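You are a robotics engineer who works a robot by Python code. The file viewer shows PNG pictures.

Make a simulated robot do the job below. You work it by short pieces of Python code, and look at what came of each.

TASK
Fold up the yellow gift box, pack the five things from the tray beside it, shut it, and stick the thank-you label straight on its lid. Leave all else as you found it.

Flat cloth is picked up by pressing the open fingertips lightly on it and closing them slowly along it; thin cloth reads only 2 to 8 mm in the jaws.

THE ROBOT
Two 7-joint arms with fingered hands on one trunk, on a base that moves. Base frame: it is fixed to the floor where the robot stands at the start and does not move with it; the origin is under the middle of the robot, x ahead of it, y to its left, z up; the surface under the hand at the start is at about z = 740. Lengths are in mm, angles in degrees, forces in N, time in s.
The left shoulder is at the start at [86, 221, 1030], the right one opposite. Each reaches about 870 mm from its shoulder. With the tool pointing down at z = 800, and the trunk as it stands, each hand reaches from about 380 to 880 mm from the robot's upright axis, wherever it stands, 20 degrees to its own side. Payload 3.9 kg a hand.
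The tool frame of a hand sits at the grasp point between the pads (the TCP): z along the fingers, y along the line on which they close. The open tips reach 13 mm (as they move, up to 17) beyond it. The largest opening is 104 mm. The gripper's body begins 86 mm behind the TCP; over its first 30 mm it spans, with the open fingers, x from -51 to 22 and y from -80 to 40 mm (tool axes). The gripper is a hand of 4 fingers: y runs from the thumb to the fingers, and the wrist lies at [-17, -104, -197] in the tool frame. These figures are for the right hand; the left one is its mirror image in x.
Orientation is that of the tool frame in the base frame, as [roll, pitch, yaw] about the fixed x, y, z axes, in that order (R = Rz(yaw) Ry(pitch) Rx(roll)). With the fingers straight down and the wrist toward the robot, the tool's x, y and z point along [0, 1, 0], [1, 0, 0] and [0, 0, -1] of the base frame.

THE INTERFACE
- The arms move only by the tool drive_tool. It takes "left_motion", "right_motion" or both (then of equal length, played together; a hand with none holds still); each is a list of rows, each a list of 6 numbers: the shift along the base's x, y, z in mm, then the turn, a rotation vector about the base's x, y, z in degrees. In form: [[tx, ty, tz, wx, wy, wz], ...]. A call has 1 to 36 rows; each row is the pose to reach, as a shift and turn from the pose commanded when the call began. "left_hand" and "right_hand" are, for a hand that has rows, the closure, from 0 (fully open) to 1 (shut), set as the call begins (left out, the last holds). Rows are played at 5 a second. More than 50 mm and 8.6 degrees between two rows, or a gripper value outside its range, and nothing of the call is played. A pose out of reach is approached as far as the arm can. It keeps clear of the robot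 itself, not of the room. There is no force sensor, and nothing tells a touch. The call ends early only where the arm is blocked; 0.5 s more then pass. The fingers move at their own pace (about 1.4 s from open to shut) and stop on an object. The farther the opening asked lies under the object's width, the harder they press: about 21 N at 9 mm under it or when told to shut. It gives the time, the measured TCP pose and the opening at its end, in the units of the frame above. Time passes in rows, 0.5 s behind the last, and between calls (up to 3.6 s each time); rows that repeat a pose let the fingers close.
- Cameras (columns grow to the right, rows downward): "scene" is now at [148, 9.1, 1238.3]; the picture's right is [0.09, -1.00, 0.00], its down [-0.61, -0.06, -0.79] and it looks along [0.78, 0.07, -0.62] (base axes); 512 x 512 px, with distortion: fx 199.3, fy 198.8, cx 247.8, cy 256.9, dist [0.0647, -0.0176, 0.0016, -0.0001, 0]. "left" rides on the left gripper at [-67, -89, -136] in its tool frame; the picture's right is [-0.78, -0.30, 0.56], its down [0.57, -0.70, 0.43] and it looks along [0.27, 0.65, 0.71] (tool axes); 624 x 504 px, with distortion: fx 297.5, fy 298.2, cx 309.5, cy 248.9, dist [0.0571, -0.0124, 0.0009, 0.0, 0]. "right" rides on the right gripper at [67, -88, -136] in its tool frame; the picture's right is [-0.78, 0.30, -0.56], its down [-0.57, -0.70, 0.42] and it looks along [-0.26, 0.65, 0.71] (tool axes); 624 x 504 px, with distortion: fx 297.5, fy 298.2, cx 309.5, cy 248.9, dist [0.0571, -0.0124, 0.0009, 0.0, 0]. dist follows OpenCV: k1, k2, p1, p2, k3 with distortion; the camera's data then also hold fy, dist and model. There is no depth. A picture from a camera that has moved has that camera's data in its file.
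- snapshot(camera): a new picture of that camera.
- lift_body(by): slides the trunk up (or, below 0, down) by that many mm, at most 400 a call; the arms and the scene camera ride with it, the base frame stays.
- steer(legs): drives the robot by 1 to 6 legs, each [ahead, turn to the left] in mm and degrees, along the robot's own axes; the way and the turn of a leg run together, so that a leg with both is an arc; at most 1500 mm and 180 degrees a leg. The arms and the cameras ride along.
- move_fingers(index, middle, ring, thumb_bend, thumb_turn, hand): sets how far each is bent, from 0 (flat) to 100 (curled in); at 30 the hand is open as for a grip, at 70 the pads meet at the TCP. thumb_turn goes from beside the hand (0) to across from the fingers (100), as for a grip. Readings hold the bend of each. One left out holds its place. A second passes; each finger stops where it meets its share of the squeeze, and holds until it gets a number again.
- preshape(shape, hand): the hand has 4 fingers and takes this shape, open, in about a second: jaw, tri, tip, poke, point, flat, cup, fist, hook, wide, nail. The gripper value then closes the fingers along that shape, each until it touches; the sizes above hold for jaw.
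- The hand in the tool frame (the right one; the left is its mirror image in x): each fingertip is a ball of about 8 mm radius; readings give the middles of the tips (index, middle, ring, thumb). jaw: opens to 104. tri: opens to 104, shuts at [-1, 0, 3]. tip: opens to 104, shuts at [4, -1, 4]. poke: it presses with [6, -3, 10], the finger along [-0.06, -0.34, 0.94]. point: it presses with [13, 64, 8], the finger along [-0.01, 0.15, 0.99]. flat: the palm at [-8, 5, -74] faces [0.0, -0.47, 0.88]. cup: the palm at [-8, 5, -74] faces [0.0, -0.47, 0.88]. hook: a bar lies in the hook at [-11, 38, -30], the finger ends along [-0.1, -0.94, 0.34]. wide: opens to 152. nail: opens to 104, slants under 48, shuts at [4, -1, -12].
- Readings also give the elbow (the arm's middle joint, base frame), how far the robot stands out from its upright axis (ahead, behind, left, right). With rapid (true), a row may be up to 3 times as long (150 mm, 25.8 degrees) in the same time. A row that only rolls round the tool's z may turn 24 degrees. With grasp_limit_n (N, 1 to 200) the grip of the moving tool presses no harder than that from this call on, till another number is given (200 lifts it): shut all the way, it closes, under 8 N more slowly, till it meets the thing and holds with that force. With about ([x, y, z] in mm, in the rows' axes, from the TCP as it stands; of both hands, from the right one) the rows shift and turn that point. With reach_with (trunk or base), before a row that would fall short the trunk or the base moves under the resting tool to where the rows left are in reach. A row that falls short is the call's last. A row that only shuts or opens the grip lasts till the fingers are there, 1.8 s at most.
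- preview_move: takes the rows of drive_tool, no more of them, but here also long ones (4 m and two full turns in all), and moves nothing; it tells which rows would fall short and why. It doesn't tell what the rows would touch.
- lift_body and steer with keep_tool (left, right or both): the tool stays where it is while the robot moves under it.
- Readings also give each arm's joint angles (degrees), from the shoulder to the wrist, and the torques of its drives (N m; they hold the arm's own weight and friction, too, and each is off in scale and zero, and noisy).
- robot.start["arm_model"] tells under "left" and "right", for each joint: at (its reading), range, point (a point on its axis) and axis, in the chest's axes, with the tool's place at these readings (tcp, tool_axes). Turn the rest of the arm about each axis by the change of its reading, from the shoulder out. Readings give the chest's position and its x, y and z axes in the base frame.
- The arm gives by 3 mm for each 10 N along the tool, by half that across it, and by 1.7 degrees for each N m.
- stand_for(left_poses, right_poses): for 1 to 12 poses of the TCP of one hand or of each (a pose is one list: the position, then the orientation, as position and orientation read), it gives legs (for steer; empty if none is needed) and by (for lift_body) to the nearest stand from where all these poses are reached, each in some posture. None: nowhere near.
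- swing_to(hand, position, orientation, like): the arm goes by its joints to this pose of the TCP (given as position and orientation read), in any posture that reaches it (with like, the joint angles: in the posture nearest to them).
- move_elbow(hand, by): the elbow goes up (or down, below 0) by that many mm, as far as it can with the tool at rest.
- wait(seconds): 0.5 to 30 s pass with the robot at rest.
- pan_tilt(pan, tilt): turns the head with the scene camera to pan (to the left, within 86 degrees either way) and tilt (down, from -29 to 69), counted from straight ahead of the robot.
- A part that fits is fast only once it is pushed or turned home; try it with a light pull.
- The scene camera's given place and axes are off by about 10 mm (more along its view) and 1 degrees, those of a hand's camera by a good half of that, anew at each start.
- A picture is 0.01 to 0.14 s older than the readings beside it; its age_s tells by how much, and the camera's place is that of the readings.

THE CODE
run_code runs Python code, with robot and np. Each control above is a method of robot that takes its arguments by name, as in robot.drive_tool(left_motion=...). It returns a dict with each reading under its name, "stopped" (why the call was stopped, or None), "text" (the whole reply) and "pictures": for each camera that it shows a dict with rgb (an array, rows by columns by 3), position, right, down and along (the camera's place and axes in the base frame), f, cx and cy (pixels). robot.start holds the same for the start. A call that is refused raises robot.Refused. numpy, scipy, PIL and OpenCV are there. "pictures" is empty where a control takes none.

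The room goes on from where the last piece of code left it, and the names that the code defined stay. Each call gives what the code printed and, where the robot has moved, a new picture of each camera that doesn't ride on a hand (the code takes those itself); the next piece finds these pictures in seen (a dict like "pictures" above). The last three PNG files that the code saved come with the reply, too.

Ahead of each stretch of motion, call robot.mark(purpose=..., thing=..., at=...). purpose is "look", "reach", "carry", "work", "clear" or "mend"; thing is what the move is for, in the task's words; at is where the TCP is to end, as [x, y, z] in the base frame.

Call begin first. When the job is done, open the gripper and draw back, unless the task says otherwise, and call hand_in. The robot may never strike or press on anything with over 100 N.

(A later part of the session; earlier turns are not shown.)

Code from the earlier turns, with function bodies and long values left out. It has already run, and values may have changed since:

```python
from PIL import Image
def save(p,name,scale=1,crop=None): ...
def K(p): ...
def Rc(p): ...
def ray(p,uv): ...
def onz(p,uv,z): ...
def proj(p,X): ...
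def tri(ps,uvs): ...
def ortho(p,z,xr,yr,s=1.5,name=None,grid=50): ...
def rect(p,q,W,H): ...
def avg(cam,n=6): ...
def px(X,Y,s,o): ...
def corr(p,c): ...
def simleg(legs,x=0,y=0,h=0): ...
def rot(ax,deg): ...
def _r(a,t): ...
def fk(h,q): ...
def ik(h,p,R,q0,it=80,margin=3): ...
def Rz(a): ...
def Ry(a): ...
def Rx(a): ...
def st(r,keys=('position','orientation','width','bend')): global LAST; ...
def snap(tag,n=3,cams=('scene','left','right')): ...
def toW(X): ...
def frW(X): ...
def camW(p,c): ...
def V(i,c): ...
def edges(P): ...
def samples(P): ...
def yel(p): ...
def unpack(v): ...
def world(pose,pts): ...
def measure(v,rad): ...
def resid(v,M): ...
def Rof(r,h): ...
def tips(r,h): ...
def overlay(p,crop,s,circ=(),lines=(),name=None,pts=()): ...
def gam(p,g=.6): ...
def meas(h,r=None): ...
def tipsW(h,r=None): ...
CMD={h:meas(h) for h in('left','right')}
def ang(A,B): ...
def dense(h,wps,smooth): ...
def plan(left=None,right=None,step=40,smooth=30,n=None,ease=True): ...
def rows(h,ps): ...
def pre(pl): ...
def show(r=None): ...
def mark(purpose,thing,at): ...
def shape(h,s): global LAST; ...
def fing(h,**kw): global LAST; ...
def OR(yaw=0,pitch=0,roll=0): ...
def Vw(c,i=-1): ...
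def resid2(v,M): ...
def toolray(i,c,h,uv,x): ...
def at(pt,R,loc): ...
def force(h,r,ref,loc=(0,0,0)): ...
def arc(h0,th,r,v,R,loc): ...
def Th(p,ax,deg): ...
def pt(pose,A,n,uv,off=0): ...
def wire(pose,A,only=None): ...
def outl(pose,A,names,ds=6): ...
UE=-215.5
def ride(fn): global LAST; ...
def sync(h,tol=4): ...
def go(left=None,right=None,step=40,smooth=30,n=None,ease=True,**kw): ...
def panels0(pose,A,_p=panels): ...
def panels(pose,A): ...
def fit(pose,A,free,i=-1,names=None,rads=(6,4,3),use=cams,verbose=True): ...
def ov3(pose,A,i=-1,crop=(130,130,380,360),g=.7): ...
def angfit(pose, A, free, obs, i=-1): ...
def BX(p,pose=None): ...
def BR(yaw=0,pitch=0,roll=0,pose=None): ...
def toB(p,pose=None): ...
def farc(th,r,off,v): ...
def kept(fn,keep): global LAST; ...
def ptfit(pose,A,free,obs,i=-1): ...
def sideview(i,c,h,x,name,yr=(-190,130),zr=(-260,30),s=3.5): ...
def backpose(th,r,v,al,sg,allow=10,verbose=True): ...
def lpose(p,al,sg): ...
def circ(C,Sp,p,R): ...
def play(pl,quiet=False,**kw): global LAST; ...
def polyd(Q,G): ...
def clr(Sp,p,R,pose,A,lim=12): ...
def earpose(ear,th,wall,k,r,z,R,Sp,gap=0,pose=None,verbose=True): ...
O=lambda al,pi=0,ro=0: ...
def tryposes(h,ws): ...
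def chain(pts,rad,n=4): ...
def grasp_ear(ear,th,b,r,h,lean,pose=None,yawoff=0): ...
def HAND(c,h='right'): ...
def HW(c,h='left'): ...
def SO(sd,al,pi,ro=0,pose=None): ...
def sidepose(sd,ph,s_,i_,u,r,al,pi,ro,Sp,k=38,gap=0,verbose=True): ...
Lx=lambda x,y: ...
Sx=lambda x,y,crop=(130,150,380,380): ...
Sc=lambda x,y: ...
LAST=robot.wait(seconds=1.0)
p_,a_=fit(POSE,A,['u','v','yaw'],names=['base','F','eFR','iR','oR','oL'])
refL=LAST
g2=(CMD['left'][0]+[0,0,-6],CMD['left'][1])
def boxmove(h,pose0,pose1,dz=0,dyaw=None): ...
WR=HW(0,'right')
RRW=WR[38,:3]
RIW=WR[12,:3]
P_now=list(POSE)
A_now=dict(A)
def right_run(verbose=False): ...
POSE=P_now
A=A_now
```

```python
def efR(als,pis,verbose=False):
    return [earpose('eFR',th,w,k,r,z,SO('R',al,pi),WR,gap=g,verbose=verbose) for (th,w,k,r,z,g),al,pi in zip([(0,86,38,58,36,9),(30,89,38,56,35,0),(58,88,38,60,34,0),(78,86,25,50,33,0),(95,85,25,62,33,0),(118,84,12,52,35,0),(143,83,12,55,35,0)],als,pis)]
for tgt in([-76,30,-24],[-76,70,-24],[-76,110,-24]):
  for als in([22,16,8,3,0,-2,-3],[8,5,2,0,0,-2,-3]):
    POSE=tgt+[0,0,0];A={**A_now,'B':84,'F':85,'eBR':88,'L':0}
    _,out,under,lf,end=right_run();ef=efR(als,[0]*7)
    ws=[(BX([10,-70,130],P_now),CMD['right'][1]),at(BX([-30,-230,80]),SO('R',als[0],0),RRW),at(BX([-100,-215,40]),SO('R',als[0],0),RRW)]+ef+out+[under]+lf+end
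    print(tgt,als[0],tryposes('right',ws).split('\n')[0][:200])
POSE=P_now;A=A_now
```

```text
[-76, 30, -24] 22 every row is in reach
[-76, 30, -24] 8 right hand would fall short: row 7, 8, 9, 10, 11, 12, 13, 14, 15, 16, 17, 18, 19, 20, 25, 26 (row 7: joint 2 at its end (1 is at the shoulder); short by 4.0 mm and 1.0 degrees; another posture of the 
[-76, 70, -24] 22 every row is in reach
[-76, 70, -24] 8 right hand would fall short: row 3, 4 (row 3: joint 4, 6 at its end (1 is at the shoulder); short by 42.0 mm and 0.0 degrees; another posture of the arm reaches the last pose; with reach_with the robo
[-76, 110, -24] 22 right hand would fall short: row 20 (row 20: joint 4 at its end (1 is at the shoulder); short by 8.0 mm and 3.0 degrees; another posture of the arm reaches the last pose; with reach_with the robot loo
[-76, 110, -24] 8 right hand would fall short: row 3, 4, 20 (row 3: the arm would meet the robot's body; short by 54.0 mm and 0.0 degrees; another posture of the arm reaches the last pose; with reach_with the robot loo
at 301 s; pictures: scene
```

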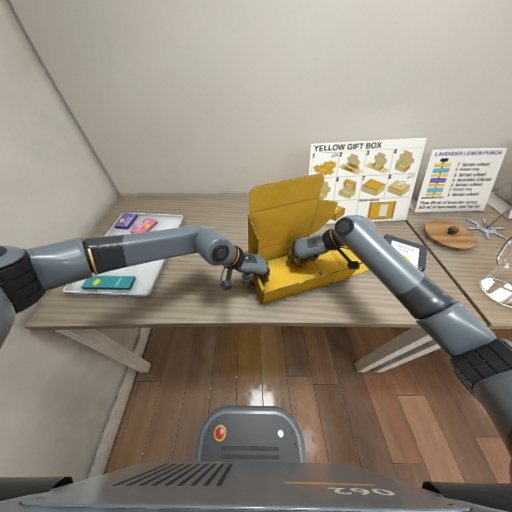

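```python
pR,RR=CMD['right'];pL,RL=CMD['left']
w=[(pR+[0,0,16],RR),(pR+[-8,-4,70],RR),(pR+[-30,-10,120],RR),(np.array([-140,-230,135.]),OR(84,0,0))]
mark('clear','back right ear of the gift box',w[-1][0])
pr=plan(right=w,step=36,smooth=20)['right']
pr=[(pR+[0,0,8],RR),(pR+[0,0,13],RR),(pR+[0,0,14],RR)]+pr[1:]
pl={'right':pr,'left':[(pL+[-1,2,6.5],RL)]*len(pr)}
for ps in pr:print(toB(ps[0]).round(),clr(HAND(.35),*ps,POSE,{**A,'B':85,'eBR':100}))
assert pre(pl).startswith('every')
play(pl,right_hand=.35)
snap('right off',1)
POSE,a_=fit(POSE,{**A,'B':85,'eBR':90},['u','v','yaw','B','L'],names=['base','F','eFR','iR','oR','oL','L','T','wR','B'])
TGT=[-78,50,-25,0,0,0]
mid=[POSE[0]-6,POSE[1]+75,POSE[2]-9]
wl=[boxmove('left',POSE,mid),boxmove('left',POSE,TGT)]
hov=at(BX([-30,-240,100],TGT),SO('R',22,0,pose=TGT),RRW)
mark('carry','gift box, right flap to the table edge',wl[-1][0])
go(left=wl,right=[hov],step=26,smooth=30)
shape('right','wide')
snap('box turned',2)
POSE,A=fit(TGT,a_,['u','v','yaw'],names=['base','F','eFR','iR','oR','oL','L','T','wR','B'],rads=(12,8,5,3))
POSE,A=fit(POSE,A,['u','v','yaw','B','L','wR'],names=['base','F','eFR','iR','oR','oL','L','T','wR','B'],rads=(4,3))
ov3(POSE,A,crop=(130,150,360,380))
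```

```text
[ 19. -54.  10.] {'base': (51, -8.7), 'B': (38, 8.8), 'eBR': (49, 4.3), 'table': (51, -7.1)}
[ 19. -54.  15.] {'base': (51, -3.7), 'B': (38, 9.2), 'eBR': (49, 4.2), 'table': (51, -2.1)}
[ 19. -54.  16.] {'base': (51, -2.7), 'B': (38, 9.3), 'eBR': (50, 4.0), 'table': (51, -1.1)}
[ 14. -55.  48.] {'eBR': (51, 5.8)}
[  7. -55.  78.] {}
[ -5. -55. 105.] {}
[-24. -57. 123.] {}
[-53. -65. 126.] {}
[-82. -73. 130.] {}
[-110.  -80.  133.] {}
[-127.  -85.  135.] {}
t=304.3 stop=None
 left: p=[-100.9   -3.7   27.1] err=[ 0.5  0.3 -0.4] [-0.3 -0.1  0.2] w=8.9 bend=[68.0, 67.0, 67.0, 66.0, 100.0] elbow=[-274.  389.  320.]
    tips=[[-105.6, -16.3, 23.4], [-86.0, -11.4, 24.1], [-68.3, -5.6, 27.3], [-102.8, 4.6, 26.6]]
    q=[62.0, 48.4, -78.4, 90.9, -89.9, 37.0, 157.0] tq=[19.23, 3.82, 8.29, 2.68, 0.5, -0.68, 0.27]
 right: p=[-138.4 -230.8  136.2] err=[ 1.6 -0.8  1.2] [-0.3 -0.2 -0.1] w=65.9 bend=[44.0, 44.0, 44.0, 45.0, 99.0] elbow=[-456. -455.  253.]
    tips=[[-145.2, -188.7, 132.3], [-122.8, -189.4, 131.9], [-101.1, -193.1, 134.7], [-142.4, -272.7, 133.1]]
    q=[12.0, 61.7, -5.2, 120.7, 96.4, -84.5, -46.3] tq=[9.36, 8.99, 8.78, 3.01, -0.15, 0.44, 0.06]
{'u': -46.3, 'v': -111.5, 'yaw': 18.3, 'B': 90.3, 'L': -1.2} {'scene': 228, 'left': 140, 'right': 52} med 0.33
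t=307.4 stop=None
 left: p=[-43.1 164.6  28.1] err=[ 1.4 -1.4  0.6] [-0.3  0.1  0.4] w=8.0 bend=[66.0, 68.0, 69.0, 66.0, 100.0] elbow=[-282.  399.  300.]
    tips=[[-55.7, 156.8, 24.4], [-37.6, 150.1, 25.4], [-19.6, 142.7, 29.1], [-40.5, 173.6, 27.1]]
    q=[56.7, 49.0, -69.0, 60.6, -60.6, 76.1, 77.2] tq=[21.81, 5.91, 6.62, 2.51, 0.4, 0.05, 0.29]
 right: p=[-249.4 -238.5   83.8] err=[-0.3  0.2  2.3] [-0.1 -0.1 -0.2] w=65.8 bend=[44.0, 44.0, 44.0, 45.0, 99.0] elbow=[-572. -464.  259.]
    tips=[[-258.3, -196.9, 80.0], [-236.0, -196.4, 79.7], [-214.1, -199.0, 82.4], [-251.2, -280.6, 80.6]]
    q=[-17.2, 63.3, 7.3, 137.1, 94.6, -78.5, -53.5] tq=[4.36, 7.62, 7.88, 3.53, -0.02, 0.27, 0.1]
{'u': -63.1, 'v': 46.5, 'yaw': -18.1} {'scene': 260, 'left': 67, 'right': 55} med 0.39
{'u': -62.9, 'v': 46.5, 'yaw': -18.2, 'B': 90.6, 'L': -2.2, 'wR': 0.6} {'scene': 271, 'left': 55, 'right': 56} med 0.37
at 308 s; pictures: scene, a.png, b.png, c.png
```

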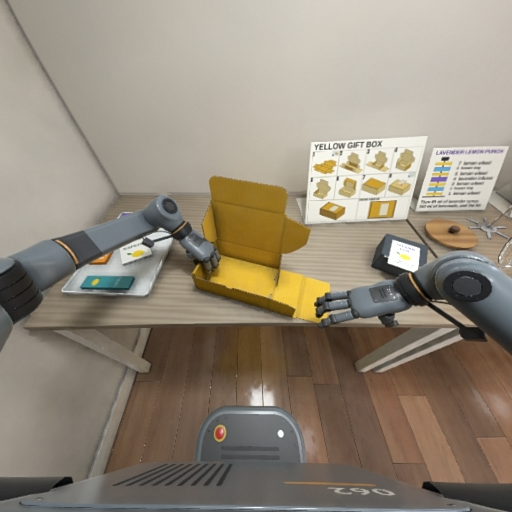

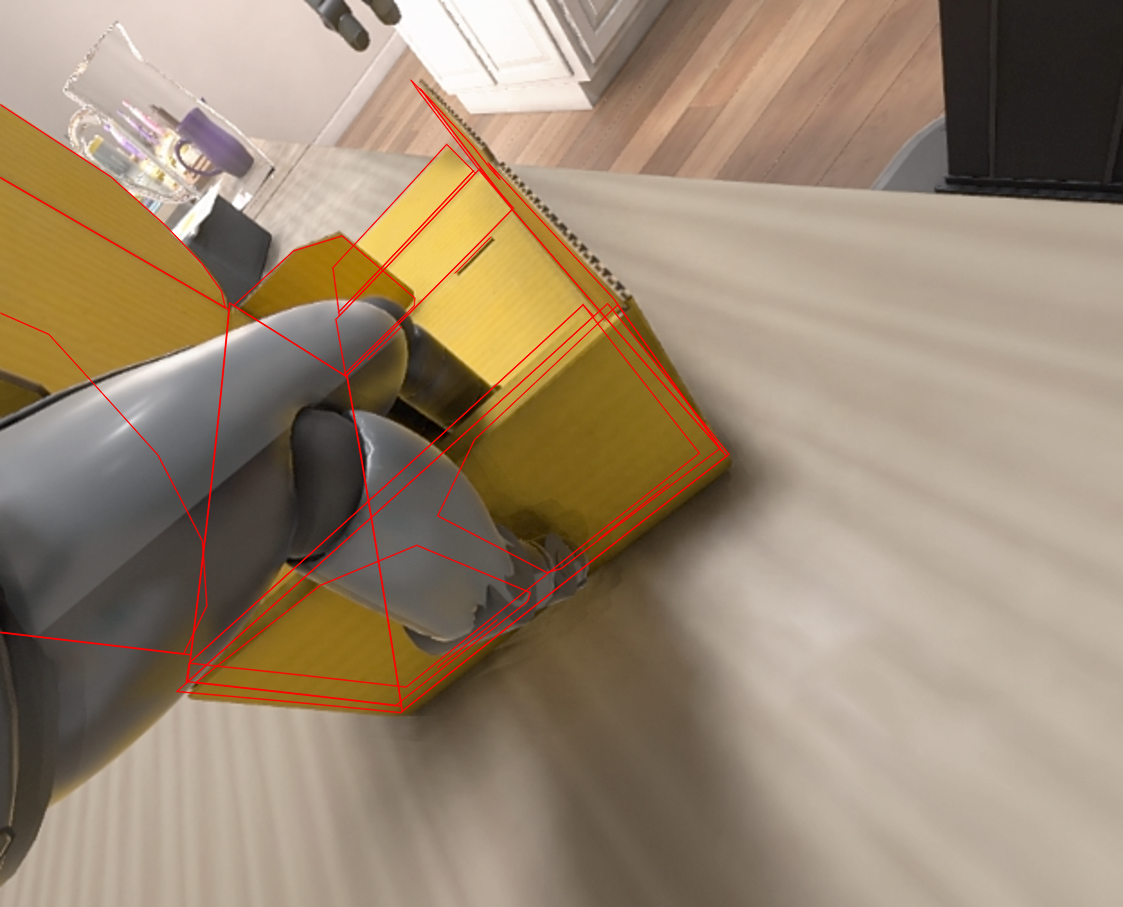

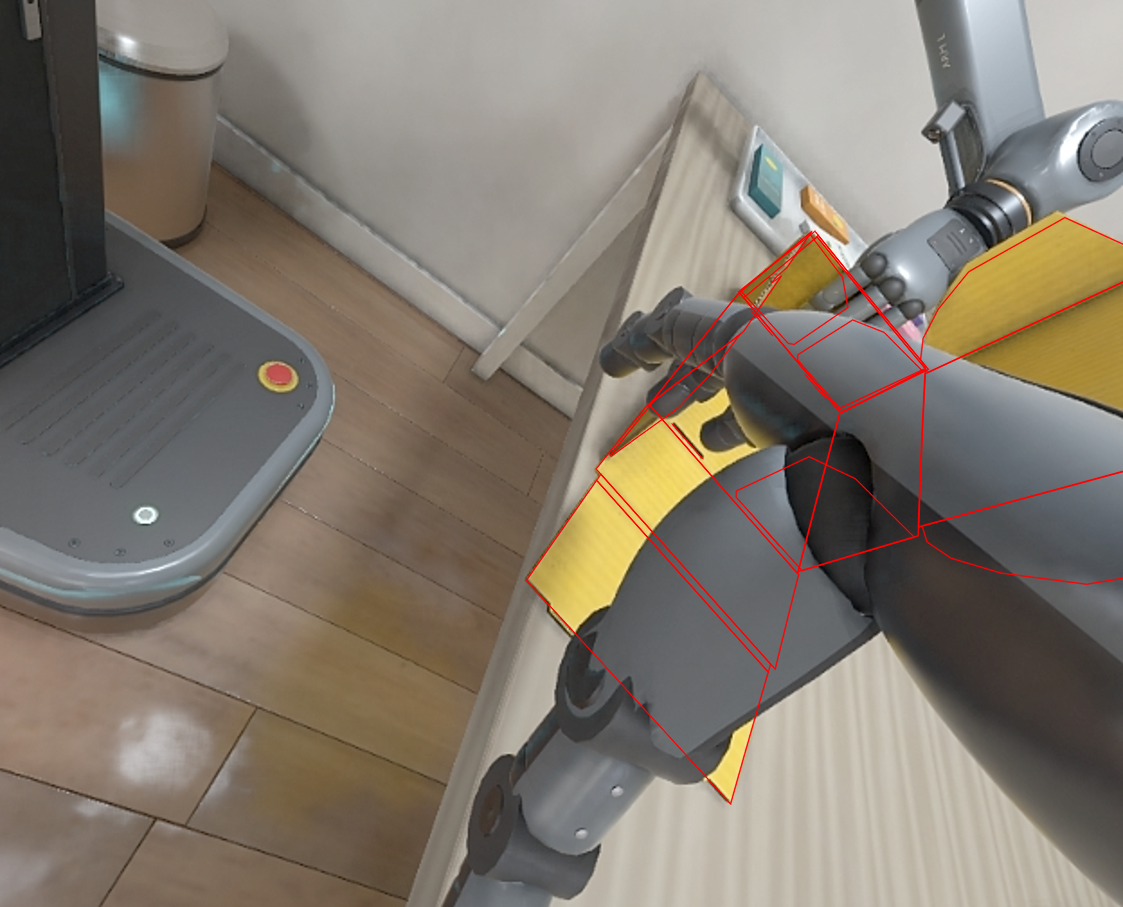

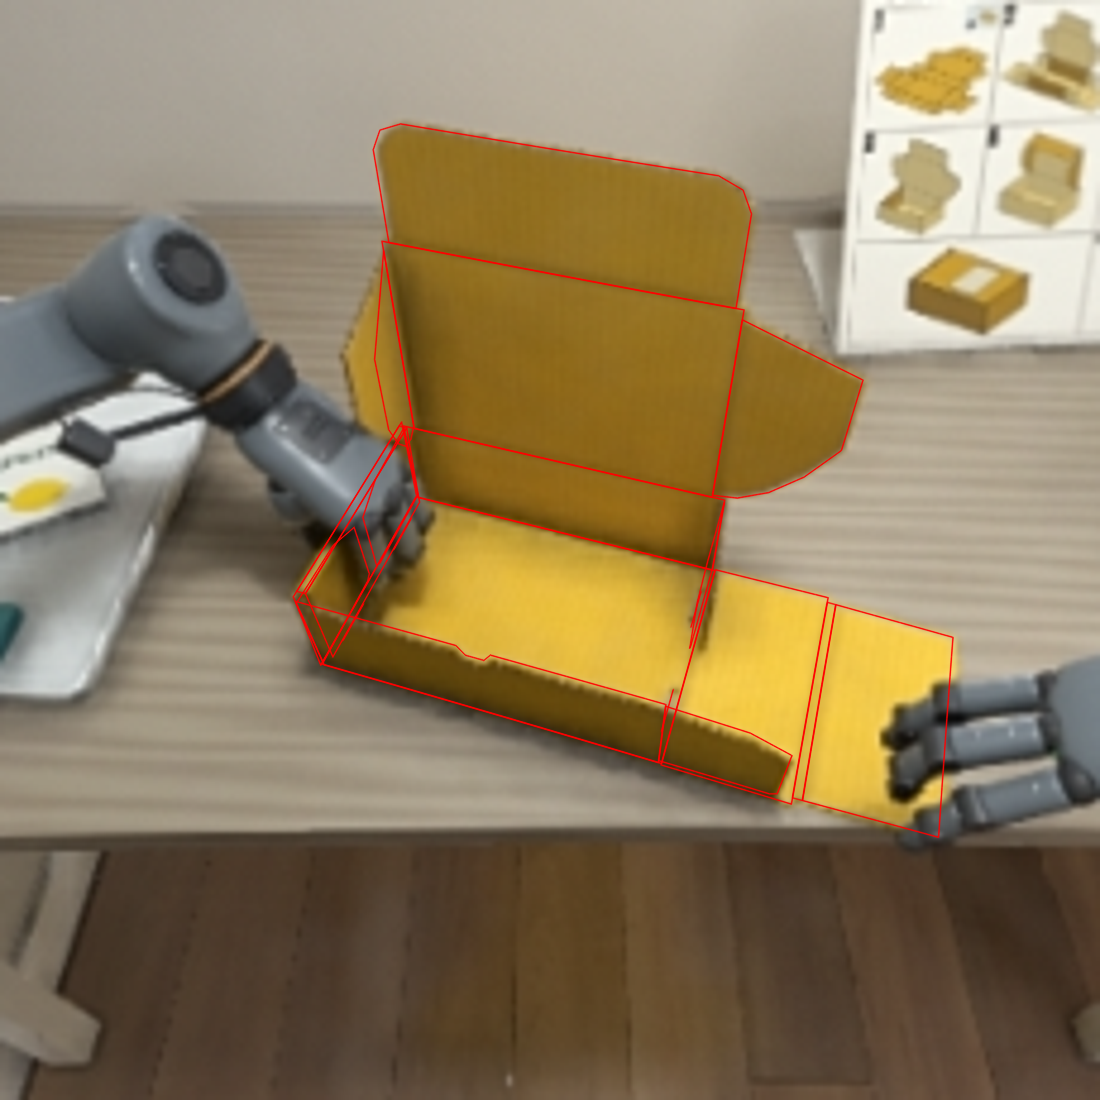

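```python
TGT=[-81,50,-24.5,0,0,0]
w=boxmove('left',POSE,TGT,dyaw=-7.5)
mark('carry','gift box, right flap to the table edge',w[0])
go(left=[w],n=3,quiet=True)
snap('box turned2',1)
names_=['base','F','eFR','iR','oR','oL','L','T','wR','B']
POSE,A=fit(TGT,A,['u','v','yaw'],names=names_,rads=(8,5,3))
hl=(BX([-15,111,-2]),SO('L',0,-6))
mark('reach','base of the gift box, to hold it',hl[0]);refL=LAST
play({'left':[CMD['left']]},left_hand=.32,quiet=True)
snap('left open',1)
go(left=[hl],n=3)
snap('left base hold',2)
POSE,A=fit(POSE,A,['u','v','yaw','B','L','wR'],names=names_,rads=(8,5,3))
ov3(POSE,A,crop=(170,170,330,330));print(force('left',LAST,refL,(0,60,0)),toB(tipsW('left')).round(),UE-pt(POSE,A,'iR',(-73.3,-287.6))[0])
```

```text
{'u': -83.2, 'v': 51.3, 'yaw': -25.1} {'scene': 188, 'left': 78, 'right': 75} med 0.53
t=318.7 stop=None
 left: p=[-52.2 157.   14.6] err=[-2.5 -1.3 16.6] [-3.2  0.4 -0.3] w=92.1 bend=[31.0, 32.0, 31.0, 36.0, 98.0] elbow=[-286.  399.  301.]
    tips=[[-86.8, 111.0, 8.8], [-67.3, 100.0, 10.6], [-45.5, 88.6, 12.0], [-27.4, 210.6, 16.6]]
    q=[56.6, 48.7, -70.5, 63.5, -63.8, 73.0, 78.5] tq=[8.11, 2.14, -2.43, -0.2, -2.23, -4.57, 0.26]
 right: p=[-252.8 -236.9   84.8] err=[-3.7  1.9  3.3] [-0.2 -0.3 -0.1] w=151.6 bend=[14.0, 16.0, 12.0, 0.0, 96.0] elbow=[-572. -464.  259.]
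    tips=[[-263.0, -154.7, 98.7], [-237.4, -153.8, 97.1], [-211.5, -155.8, 101.5], [-257.6, -320.7, 99.8]]
    q=[-17.3, 63.3, 7.2, 137.0, 94.5, -78.4, -53.7] tq=[3.96, 7.07, 7.43, 3.27, 0.0, 0.32, 0.05]
{'u': -81.5, 'v': 50.0, 'yaw': -25.4, 'B': 87.1, 'L': 1.2, 'wR': 1.8} {'scene': 236, 'left': 152, 'right': 51} med 0.3
[-10.7  13.8  30.4] [[-31.  53.   9.]
 [ -9.  51.  11.]
 [ 16.  50.  12.]
 [-20. 168.  17.]] 55.619375284311786
at 320 s; pictures: scene, a.png, b.png, c.png
```

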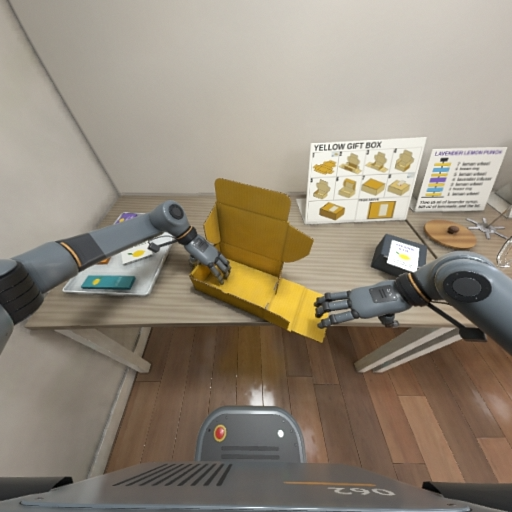

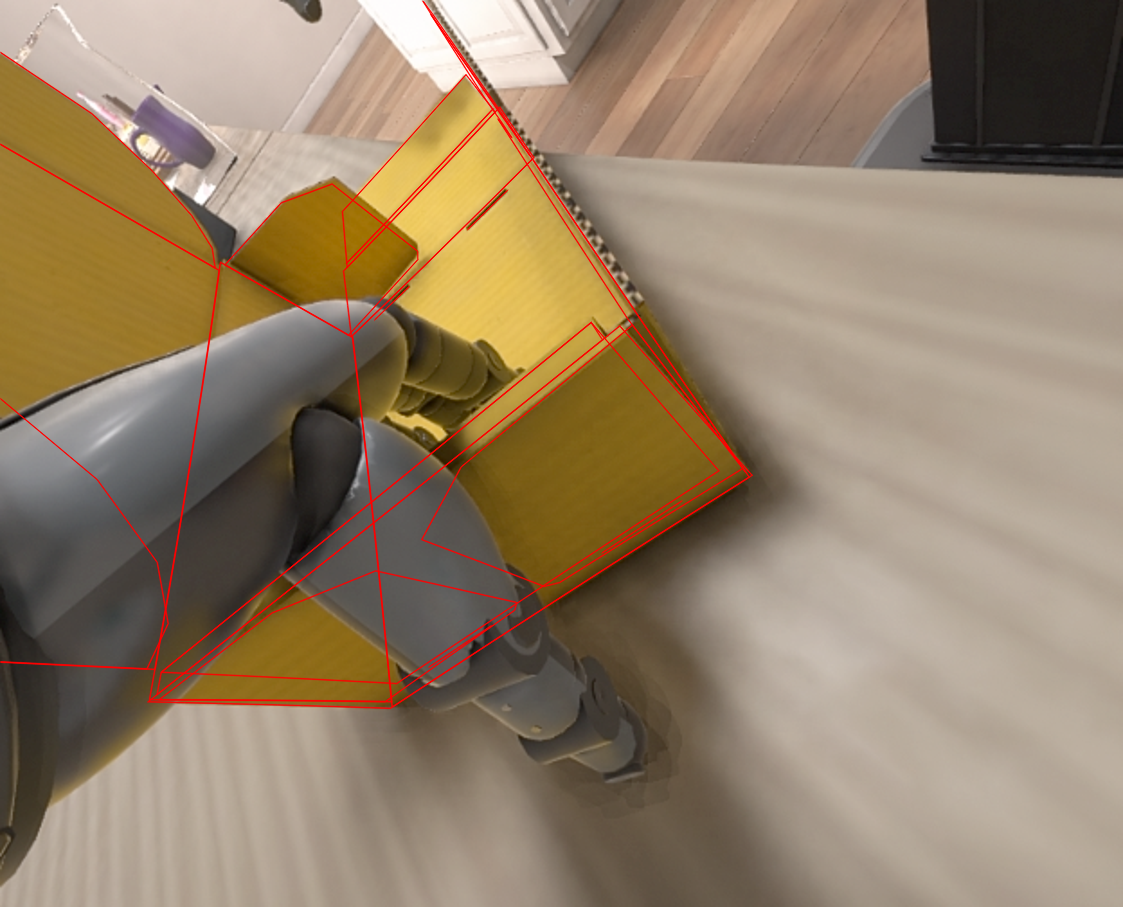

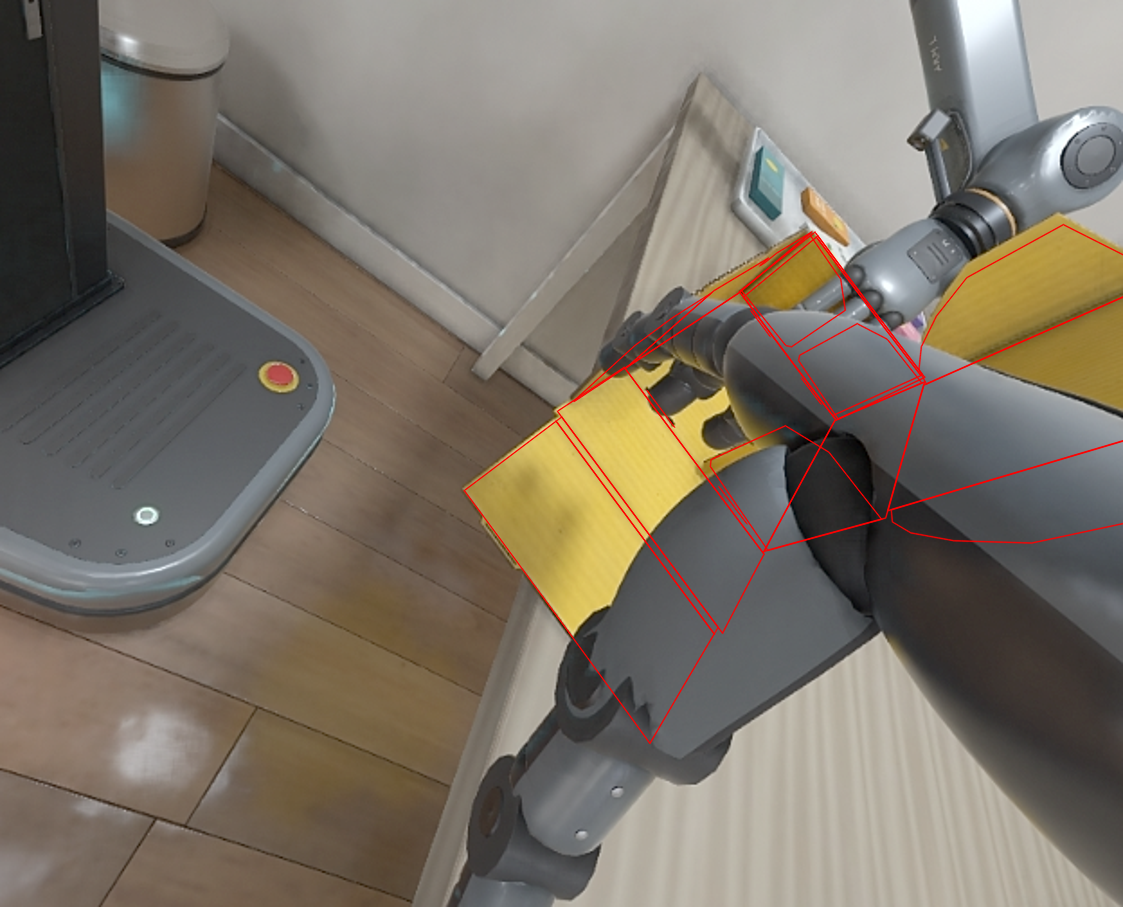

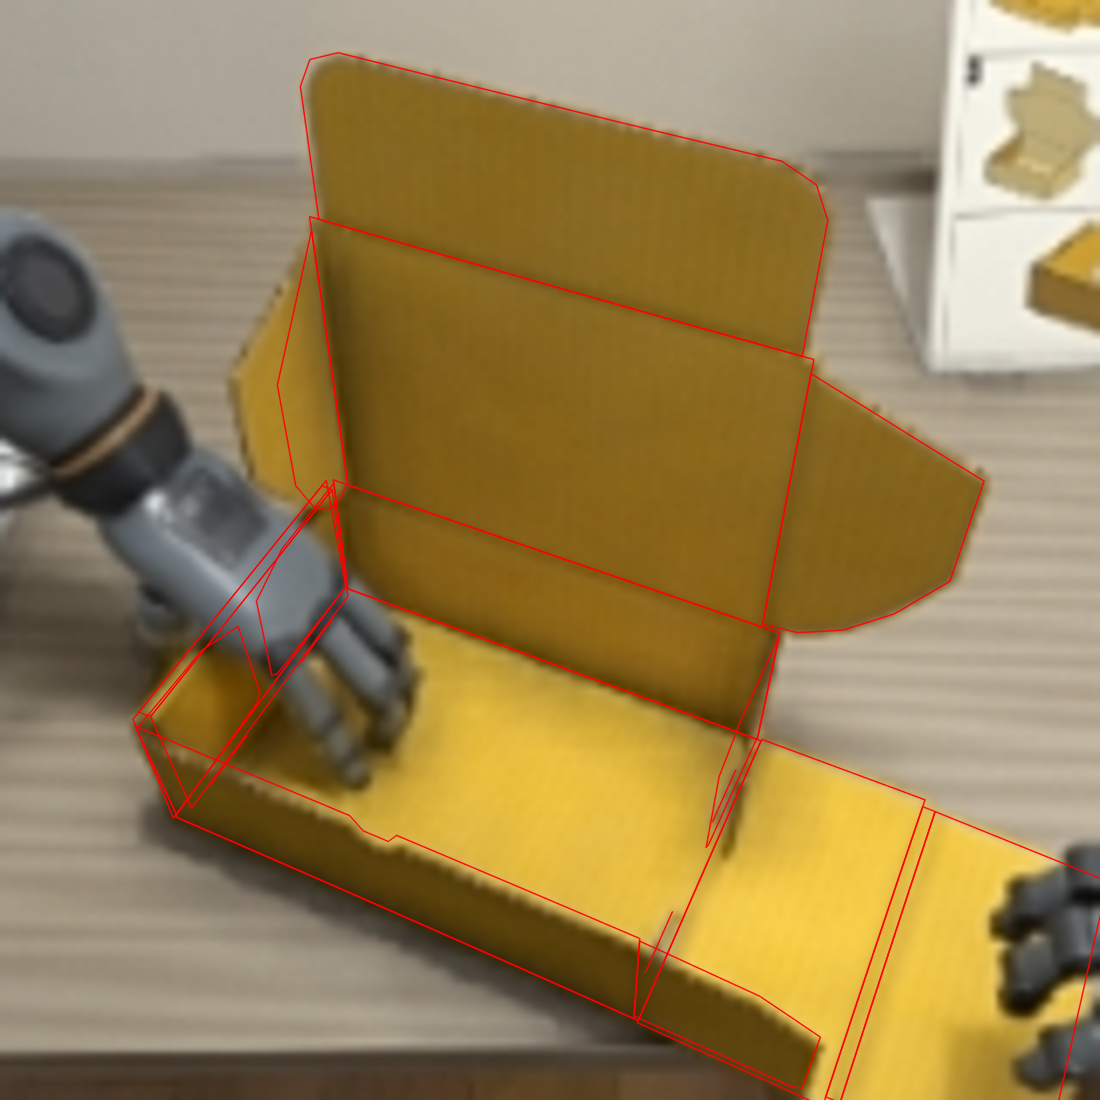

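```python
A.update(F=84,wL=90,eBR=83,eFR=0)
print(LAST['right_fingertips'])
def efR(als,pis,verbose=False):
    o=[]
    for (th,w,k,r,z,g),al,pi in zip([(0,84,38,54,36,8),(30,88,38,54,35,0),(58,87,38,60,34,0),(78,85,25,50,33,0),(95,84,25,62,33,0),(118,83,12,52,35,0),(146,82,12,55,35,0)],als,pis):
        ps=earpose('eFR',th,w,k,r,z,SO('R',al,pi),WR,gap=0,verbose=False);pen=clr(WR,*ps,POSE,{**A,'eFR':th,'F':w})['eFR'][1]
        o.append(earpose('eFR',th,w,k,r,z,SO('R',al,pi),WR,gap=g-pen,verbose=verbose))
    return o
ef=efR([24,18,10,4,1,-1,-2],[0]*7,True)
ap=[at(BX([-70,-232,60]),SO('R',24,0),RRW),at(BX([-104,-210,38]),SO('R',24,0),RRW)]
pl=plan(right=ap+ef[:1],step=30,smooth=12)
for ps in pl['right']:print(toB(ps[0]+ps[1]@RRW).round(),clr(WR,*ps,POSE,A))
_,out,under,lf,end=right_run(True)
print(pre(plan(right=ap+ef,step=26,smooth=8)).split('\n')[0][:200]);print(tryposes('right',ap+ef+out+[under]+lf+end).split('\n')[0][:200])
```

```text
[[14.5, 81.5, -14.2], [-11.0, 83.7, -12.5], [-37.0, 83.1, -16.8], [0.2, -84.0, -14.7]]
eFR 0 h 38 [-111. -172.   36.] {'eFR': (30, 7.4)}
eFR 30 h 33 [ -62. -170.   35.] {'eFR': (38, -0.0)}
eFR 58 h 30 [ -35. -158.   34.] {'eFR': (38, 0.0)}
eFR 78 h 28 [ -36. -143.   33.] {'eFR': (38, -0.6)}
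eFR 95 h 25 [ -20. -122.   33.] {'eFR': (25, -0.0), 'eBR': (35, -7.8)}
eFR 118 h 27 [ -33. -102.   35.] {'eFR': (12, 0.0), 'eBR': (30, -4.1)}
eFR 146 h 28 [-45. -78.  35.] {'eFR': (12, 0.0), 'eBR': (28, 11.2)}
[ -40. -237.   87.] {}
[ -60. -234.   69.] {}
[ -80. -226.   54.] {}
[ -99. -213.   41.] {}
[-108. -190.   37.] {'eFR': (32, 9.7)}
[-111. -172.   36.] {'eFR': (30, 7.4)}
eFR 0 h 36 [ -99. -176.   36.] {'eFR': (31, 3.3)}
eFR 30 h 33 [ -60. -171.   35.] {'eFR': (38, -0.0)}
eFR 58 h 31 [ -35. -158.   34.] {'eFR': (38, -0.0)}
eFR 78 h 28 [ -35. -138.   33.] {'eFR': (38, -3.7), 'eBR': (38, 10.2)}
eFR 95 h 26 [ -19. -122.   33.] {'eFR': (25, 0.0), 'eBR': (36, -8.1)}
eFR 118 h 28 [ -32. -102.   35.] {'eFR': (12, 0.0), 'eBR': (30, -6.3)}
eFR 143 h 29 [-42. -80.  35.] {'eFR': (12, 0.0), 'eBR': (28, 7.2)}
(0, 0, 0) [ -52. -264.  -18.] tcp [ -86. -280. -106.] {'iR': (34, 7.0)}
(5, 0, 0) [ -50. -264.    3.] tcp [ -85. -282.  -85.] {'iR': (34, 0.0)}
(16, 1, 1) [ -44. -262.   34.] tcp [ -80. -285.  -51.] {'iR': (21, -0.0)}
(32, 2, 2) [ -42. -249.   74.] tcp [ -84. -289.   -2.] {'iR': (21, -0.0)}
(48, 3, 3) [ -40. -222.  110.] tcp [ -75. -285.   47.] {'iR': (25, -0.0)}
(62, 4, 4) [ -25. -191.  133.] tcp [ -47. -267.   79.] {'iR': (38, -0.0)}
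(76, 6, 6) [   5. -152.  147.] tcp [ -20. -233.  101.] {'iR': (38, -0.0)}
(88, 10, 10) [  28. -115.  150.] tcp [  -5. -193.  106.] {'iR': (25, 0.0)}
every row is in reach
every row is in reach
at 320 s; pictures: scene
```

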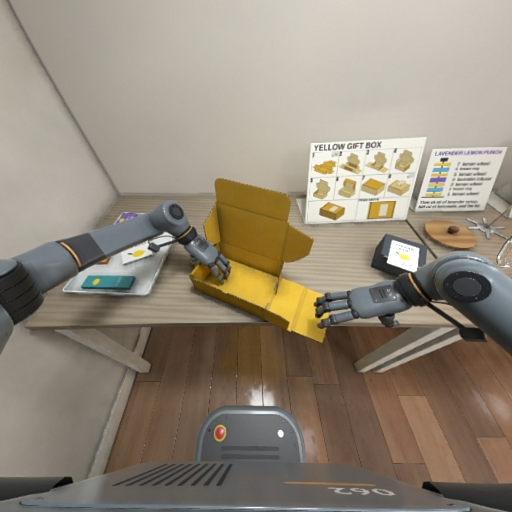

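```python
mark('reach','front right ear of the gift box',ef[0][0])
go(right=ap+ef[:1],left=[(CMD['left'][0]+[0,0,2],CMD['left'][1])],step=32,smooth=12,quiet=True)
mark('work','front right ear of the gift box',ef[-1][0])
go(right=ef[1:],step=26,smooth=8,quiet=True)
snap('eFR over',1)
out=[at(BX([-50,-104,58]),SO('R',-2,2),RIW),at(BX([-54,-138,76]),SO('R',-4,6),RIW),at(BX([-40,-220,72]),SO('R',-14,24),RRW)]
mark('reach','right side wall of the gift box',out[-1][0])
go(right=out,step=30,smooth=12)
snap('eFR free',2)
POSE,A=fit(POSE,{**A,'eFR':88},['u','v','yaw','B','L','wR'],names=['base','F','iR','oR','oL','L','T','wR','B'],rads=(8,5,3))
ov3(POSE,A,crop=(170,170,330,330))
```

```text
t=328.9 stop=None
 left: p=[-48.8 153.3  15.6] err=[ 0.9 -4.9 15.6] [-3.5  0.1  0.5] w=97.4 bend=[32.0, 30.0, 31.0, 36.0, 98.0] elbow=[-285.  399.  303.]
    tips=[[-84.4, 104.3, 10.0], [-64.1, 95.2, 8.7], [-41.2, 85.0, 13.4], [-24.9, 207.3, 17.5]]
    q=[56.5, 49.0, -70.2, 63.9, -63.7, 72.1, 79.2] tq=[6.72, 4.39, -4.2, 0.41, -2.51, -0.9, 0.18]
 right: p=[-288.1 -162.8   21.8] err=[-1.6 -0.5  1.7] [-0.  -0.4 -0. ] w=151.8 bend=[14.0, 16.0, 12.0, 0.0, 96.0] elbow=[-637. -472.  331.]
    tips=[[-254.8, -99.8, 68.7], [-234.5, -114.6, 67.6], [-215.2, -131.4, 72.0], [-340.7, -226.5, 0.8]]
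    q=[-42.8, 75.5, -20.8, 133.2, -16.7, 7.7, 47.7] tq=[0.11, 5.7, 4.92, 6.1, -0.23, 0.54, 0.07]
{'u': -77.6, 'v': 45.3, 'yaw': -23.6, 'B': 86.7, 'L': -0.9, 'wR': 0.3} {'scene': 267, 'left': 91, 'right': 89} med 0.27
at 329 s; pictures: scene, a.png, b.png, c.png
```

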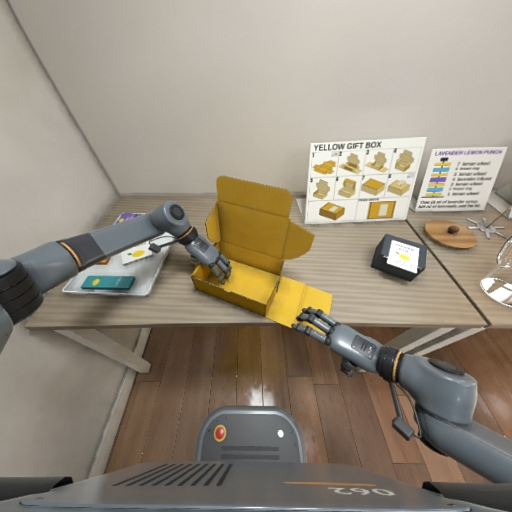

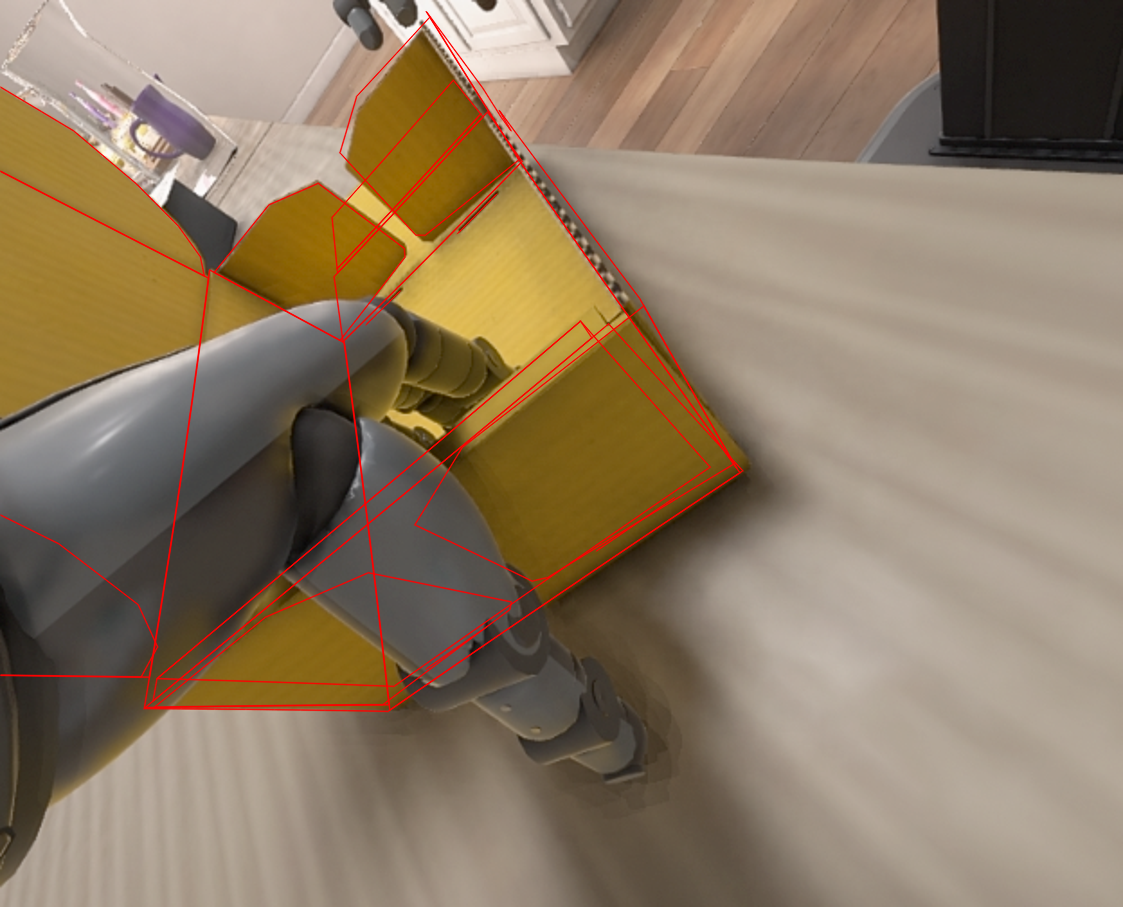

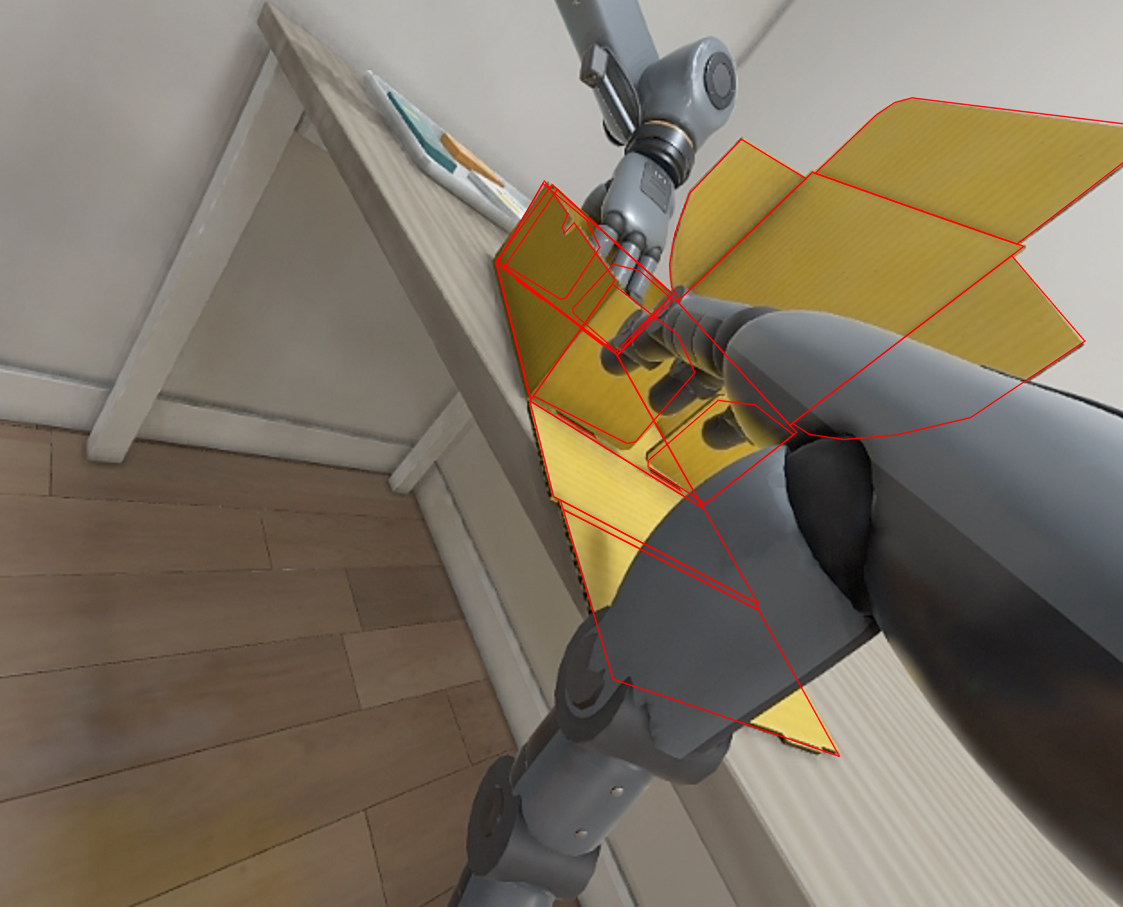

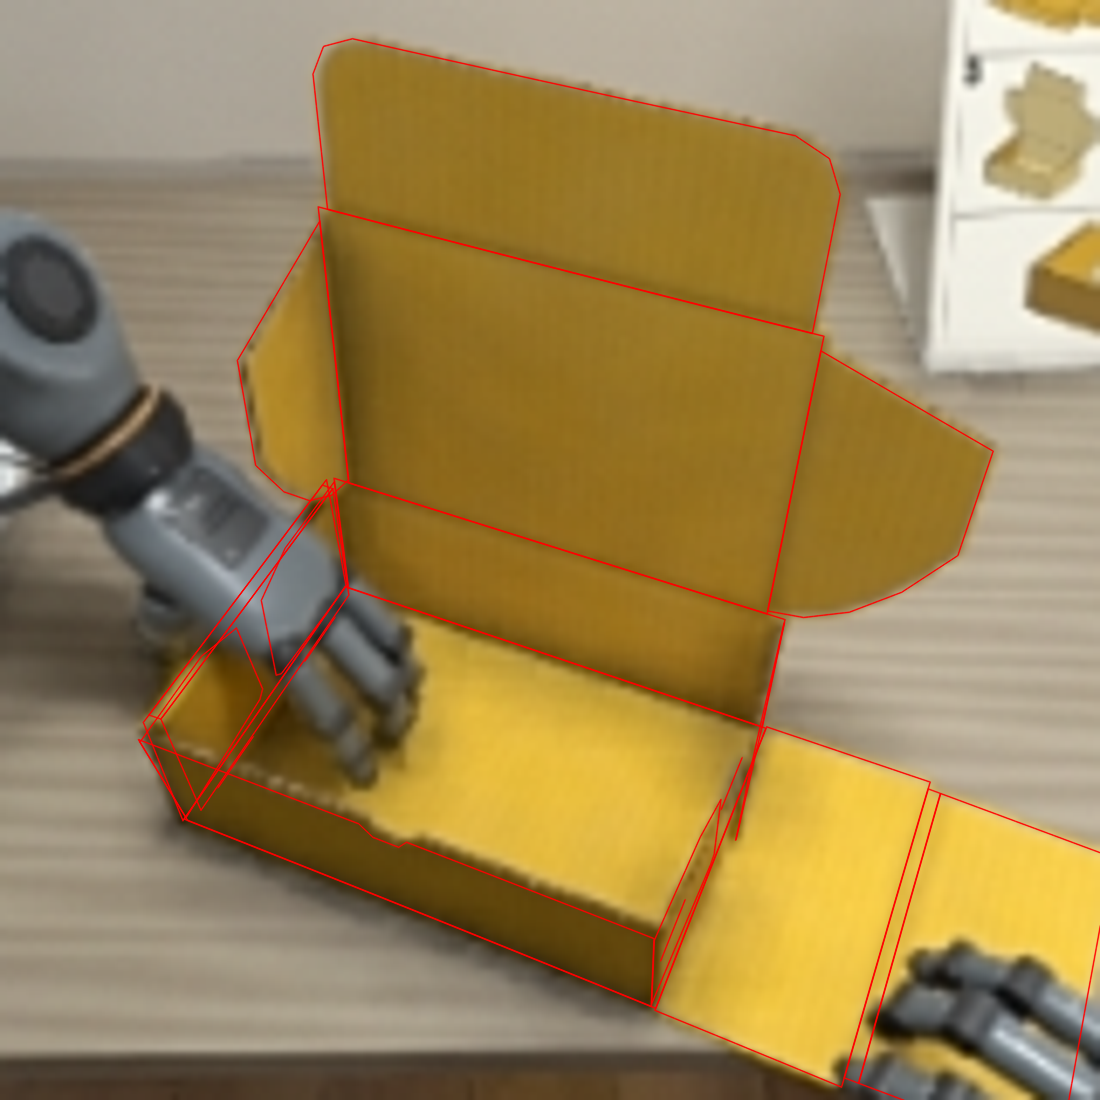

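```python
A.update(F=86)
ap=[at(BX(p),SO('R',al,pi,ro),RRW) for p,al,pi,ro in[([-88,-272,48],-21,45,4),([-106,-288,-8],-21,58,8),([-88,-280,-20],-21,60,8)]]
under=sidepose('R',0,0,0,-54,56,-21,60,8,WR,gap=7)
lf=[sidepose('R',*a,WR) for a in[(5,0,0,-52,56,-21,59,8),(16,1,1,-45,57,-23,54,9),(32,2,2,-42,59,-24,42,8),(48,3,3,-40,60,-14,29,7),(62,4,4,-30,60,6,21,6),(76,6,6,2,60,8,18,3),(88,10,10,26,61,3,18,1),(91,24,22,30,62,0,15,0)]]
end=[(BX([-4,-150,90]),SO('R',0,10)),(BX([-4,-132,42]),SO('R',0,2)),(BX([-4,-118,27]),SO('R',0,0))]
pl=plan(right=ap+[under],step=38,smooth=12)
for ps in pl['right']:print(toB(ps[0]+ps[1]@RRW).round(),clr(WR,*ps,POSE,A))
t_=pre(plan(right=ap+[under]+lf+end,step=40,smooth=8));print(t_.split('\n')[0][:230]);assert t_.startswith('every')
mark('reach','right side wall of the gift box',under[0])
play(pl)
t_=pre(plan(right=lf+end,step=28,smooth=8));print(t_.split('\n')[0][:230]);assert t_.startswith('every')
mark('work','right side wall of the gift box',lf[4][0])
go(right=lf[:5],step=28,smooth=8)
snap('right 62',2)
p_,a_=fit(POSE,{**A,'oR':62,'sR':4,'iR':4},['u','v','yaw','L','wR'],names=['base','F','oL','L','T','wR','B'],rads=(8,5,3))
ov3(p_,a_,crop=(170,170,340,340))
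```

```text
(0, 0, 0) [ -54. -264.  -18.] tcp [ -88. -280. -106.] {'iR': (34, 7.0), 'table': (38, 9.4)}
(5, 0, 0) [ -52. -264.    3.] tcp [ -87. -282.  -85.] {'iR': (34, 0.0), 'table': (38, 8.0)}
(16, 1, 1) [ -45. -262.   34.] tcp [ -82. -285.  -51.] {'iR': (21, 0.0)}
(32, 2, 2) [ -42. -250.   72.] tcp [ -88. -286.   -3.] {'iR': (21, -0.0)}
(48, 3, 3) [ -40. -225.  108.] tcp [ -86. -281.   46.] {'iR': (25, -0.0)}
(62, 4, 4) [ -30. -191.  133.] tcp [ -55. -267.   81.] {'iR': (38, 0.0)}
(76, 6, 6) [   2. -152.  147.] tcp [ -23. -233.  101.] {'iR': (38, -0.0)}
(88, 10, 10) [  26. -115.  151.] tcp [  -7. -193.  106.] {'iR': (25, 0.0)}
(91, 24, 22) [ 30. -81. 142.] tcp [  -8. -159.  102.] {'iR': (25, 0.0)}
[ -57. -224.   69.] {}
[ -66. -238.   63.] {}
[ -76. -253.   57.] {}
[ -86. -269.   50.] {}
[ -94. -277.   30.] {}
[-102. -284.    6.] {}
[ -96. -284.  -14.] {}
[ -70. -272.  -19.] {'iR': (34, 8.6)}
[ -54. -264.  -18.] {'iR': (34, 7.0), 'table': (38, 9.4)}
every row is in reach
t=331.3 stop=None
 left: p=[-49.1 153.   15.5] err=[ 0.6 -5.2 15.5] [-3.6  0.1  0.5] w=96.9 bend=[32.0, 30.0, 31.0, 36.0, 98.0] elbow=[-285.  399.  303.]
    tips=[[-84.6, 104.0, 10.0], [-64.0, 94.4, 10.7], [-41.5, 84.8, 13.4], [-25.1, 207.0, 17.3]]
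    q=[56.5, 48.9, -70.2, 63.9, -63.7, 72.1, 79.2] tq=[7.46, 4.3, -4.56, -0.12, -2.65, -0.84, 0.23]
 right: p=[-270.1 -175.5 -103.2] err=[0.3 0.4 2.6] [-0.3 -0.   0.1] w=151.8 bend=[14.0, 16.0, 12.0, 0.0, 96.0] elbow=[-649. -347.  159.]
    tips=[[-267.5, -136.8, -27.2], [-248.4, -152.9, -23.8], [-232.8, -172.5, -17.0], [-302.1, -221.1, -167.7]]
    q=[-28.2, 34.2, -28.3, 80.9, -12.4, 61.7, 14.1] tq=[-0.63, 5.1, 3.22, 5.21, -0.05, 0.89, 0.15]
every row is in reach
t=335.7 stop=None
 left: p=[-48.9 153.2  15.9] err=[ 0.7 -5.  15.9] [-3.6  0.1  0.5] w=98.0 bend=[32.0, 30.0, 31.0, 36.0, 98.0] elbow=[-285.  399.  303.]
    tips=[[-84.5, 104.2, 10.4], [-63.3, 94.7, 10.3], [-41.4, 84.9, 13.8], [-25.0, 207.2, 17.7]]
    q=[56.5, 48.9, -70.2, 63.9, -63.7, 72.1, 79.2] tq=[6.66, 4.32, -4.53, 0.26, -2.58, -0.92, 0.21]
 right: p=[-235.3 -176.9   83.2] err=[-0.2  0.7  2.5] [-0.2  0.1 -0.1] w=151.8 bend=[14.0, 15.0, 13.0, 0.0, 96.0] elbow=[-535. -493.  408.]
    tips=[[-230.9, -102.2, 124.2], [-207.1, -109.1, 126.8], [-182.6, -118.6, 132.4], [-259.3, -257.1, 67.2]]
    q=[-19.8, 98.5, -25.0, 127.9, -14.4, 25.0, 57.0] tq=[4.4, 8.14, 7.42, 2.52, 0.51, 0.4, 0.09]
{'u': -78.6, 'v': 45.5, 'yaw': -22.7, 'L': -1.6, 'wR': 3.1} {'scene': 205, 'left': 81, 'right': 43} med 0.42
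at 336 s; pictures: scene, a.png, b.png, c.png
```

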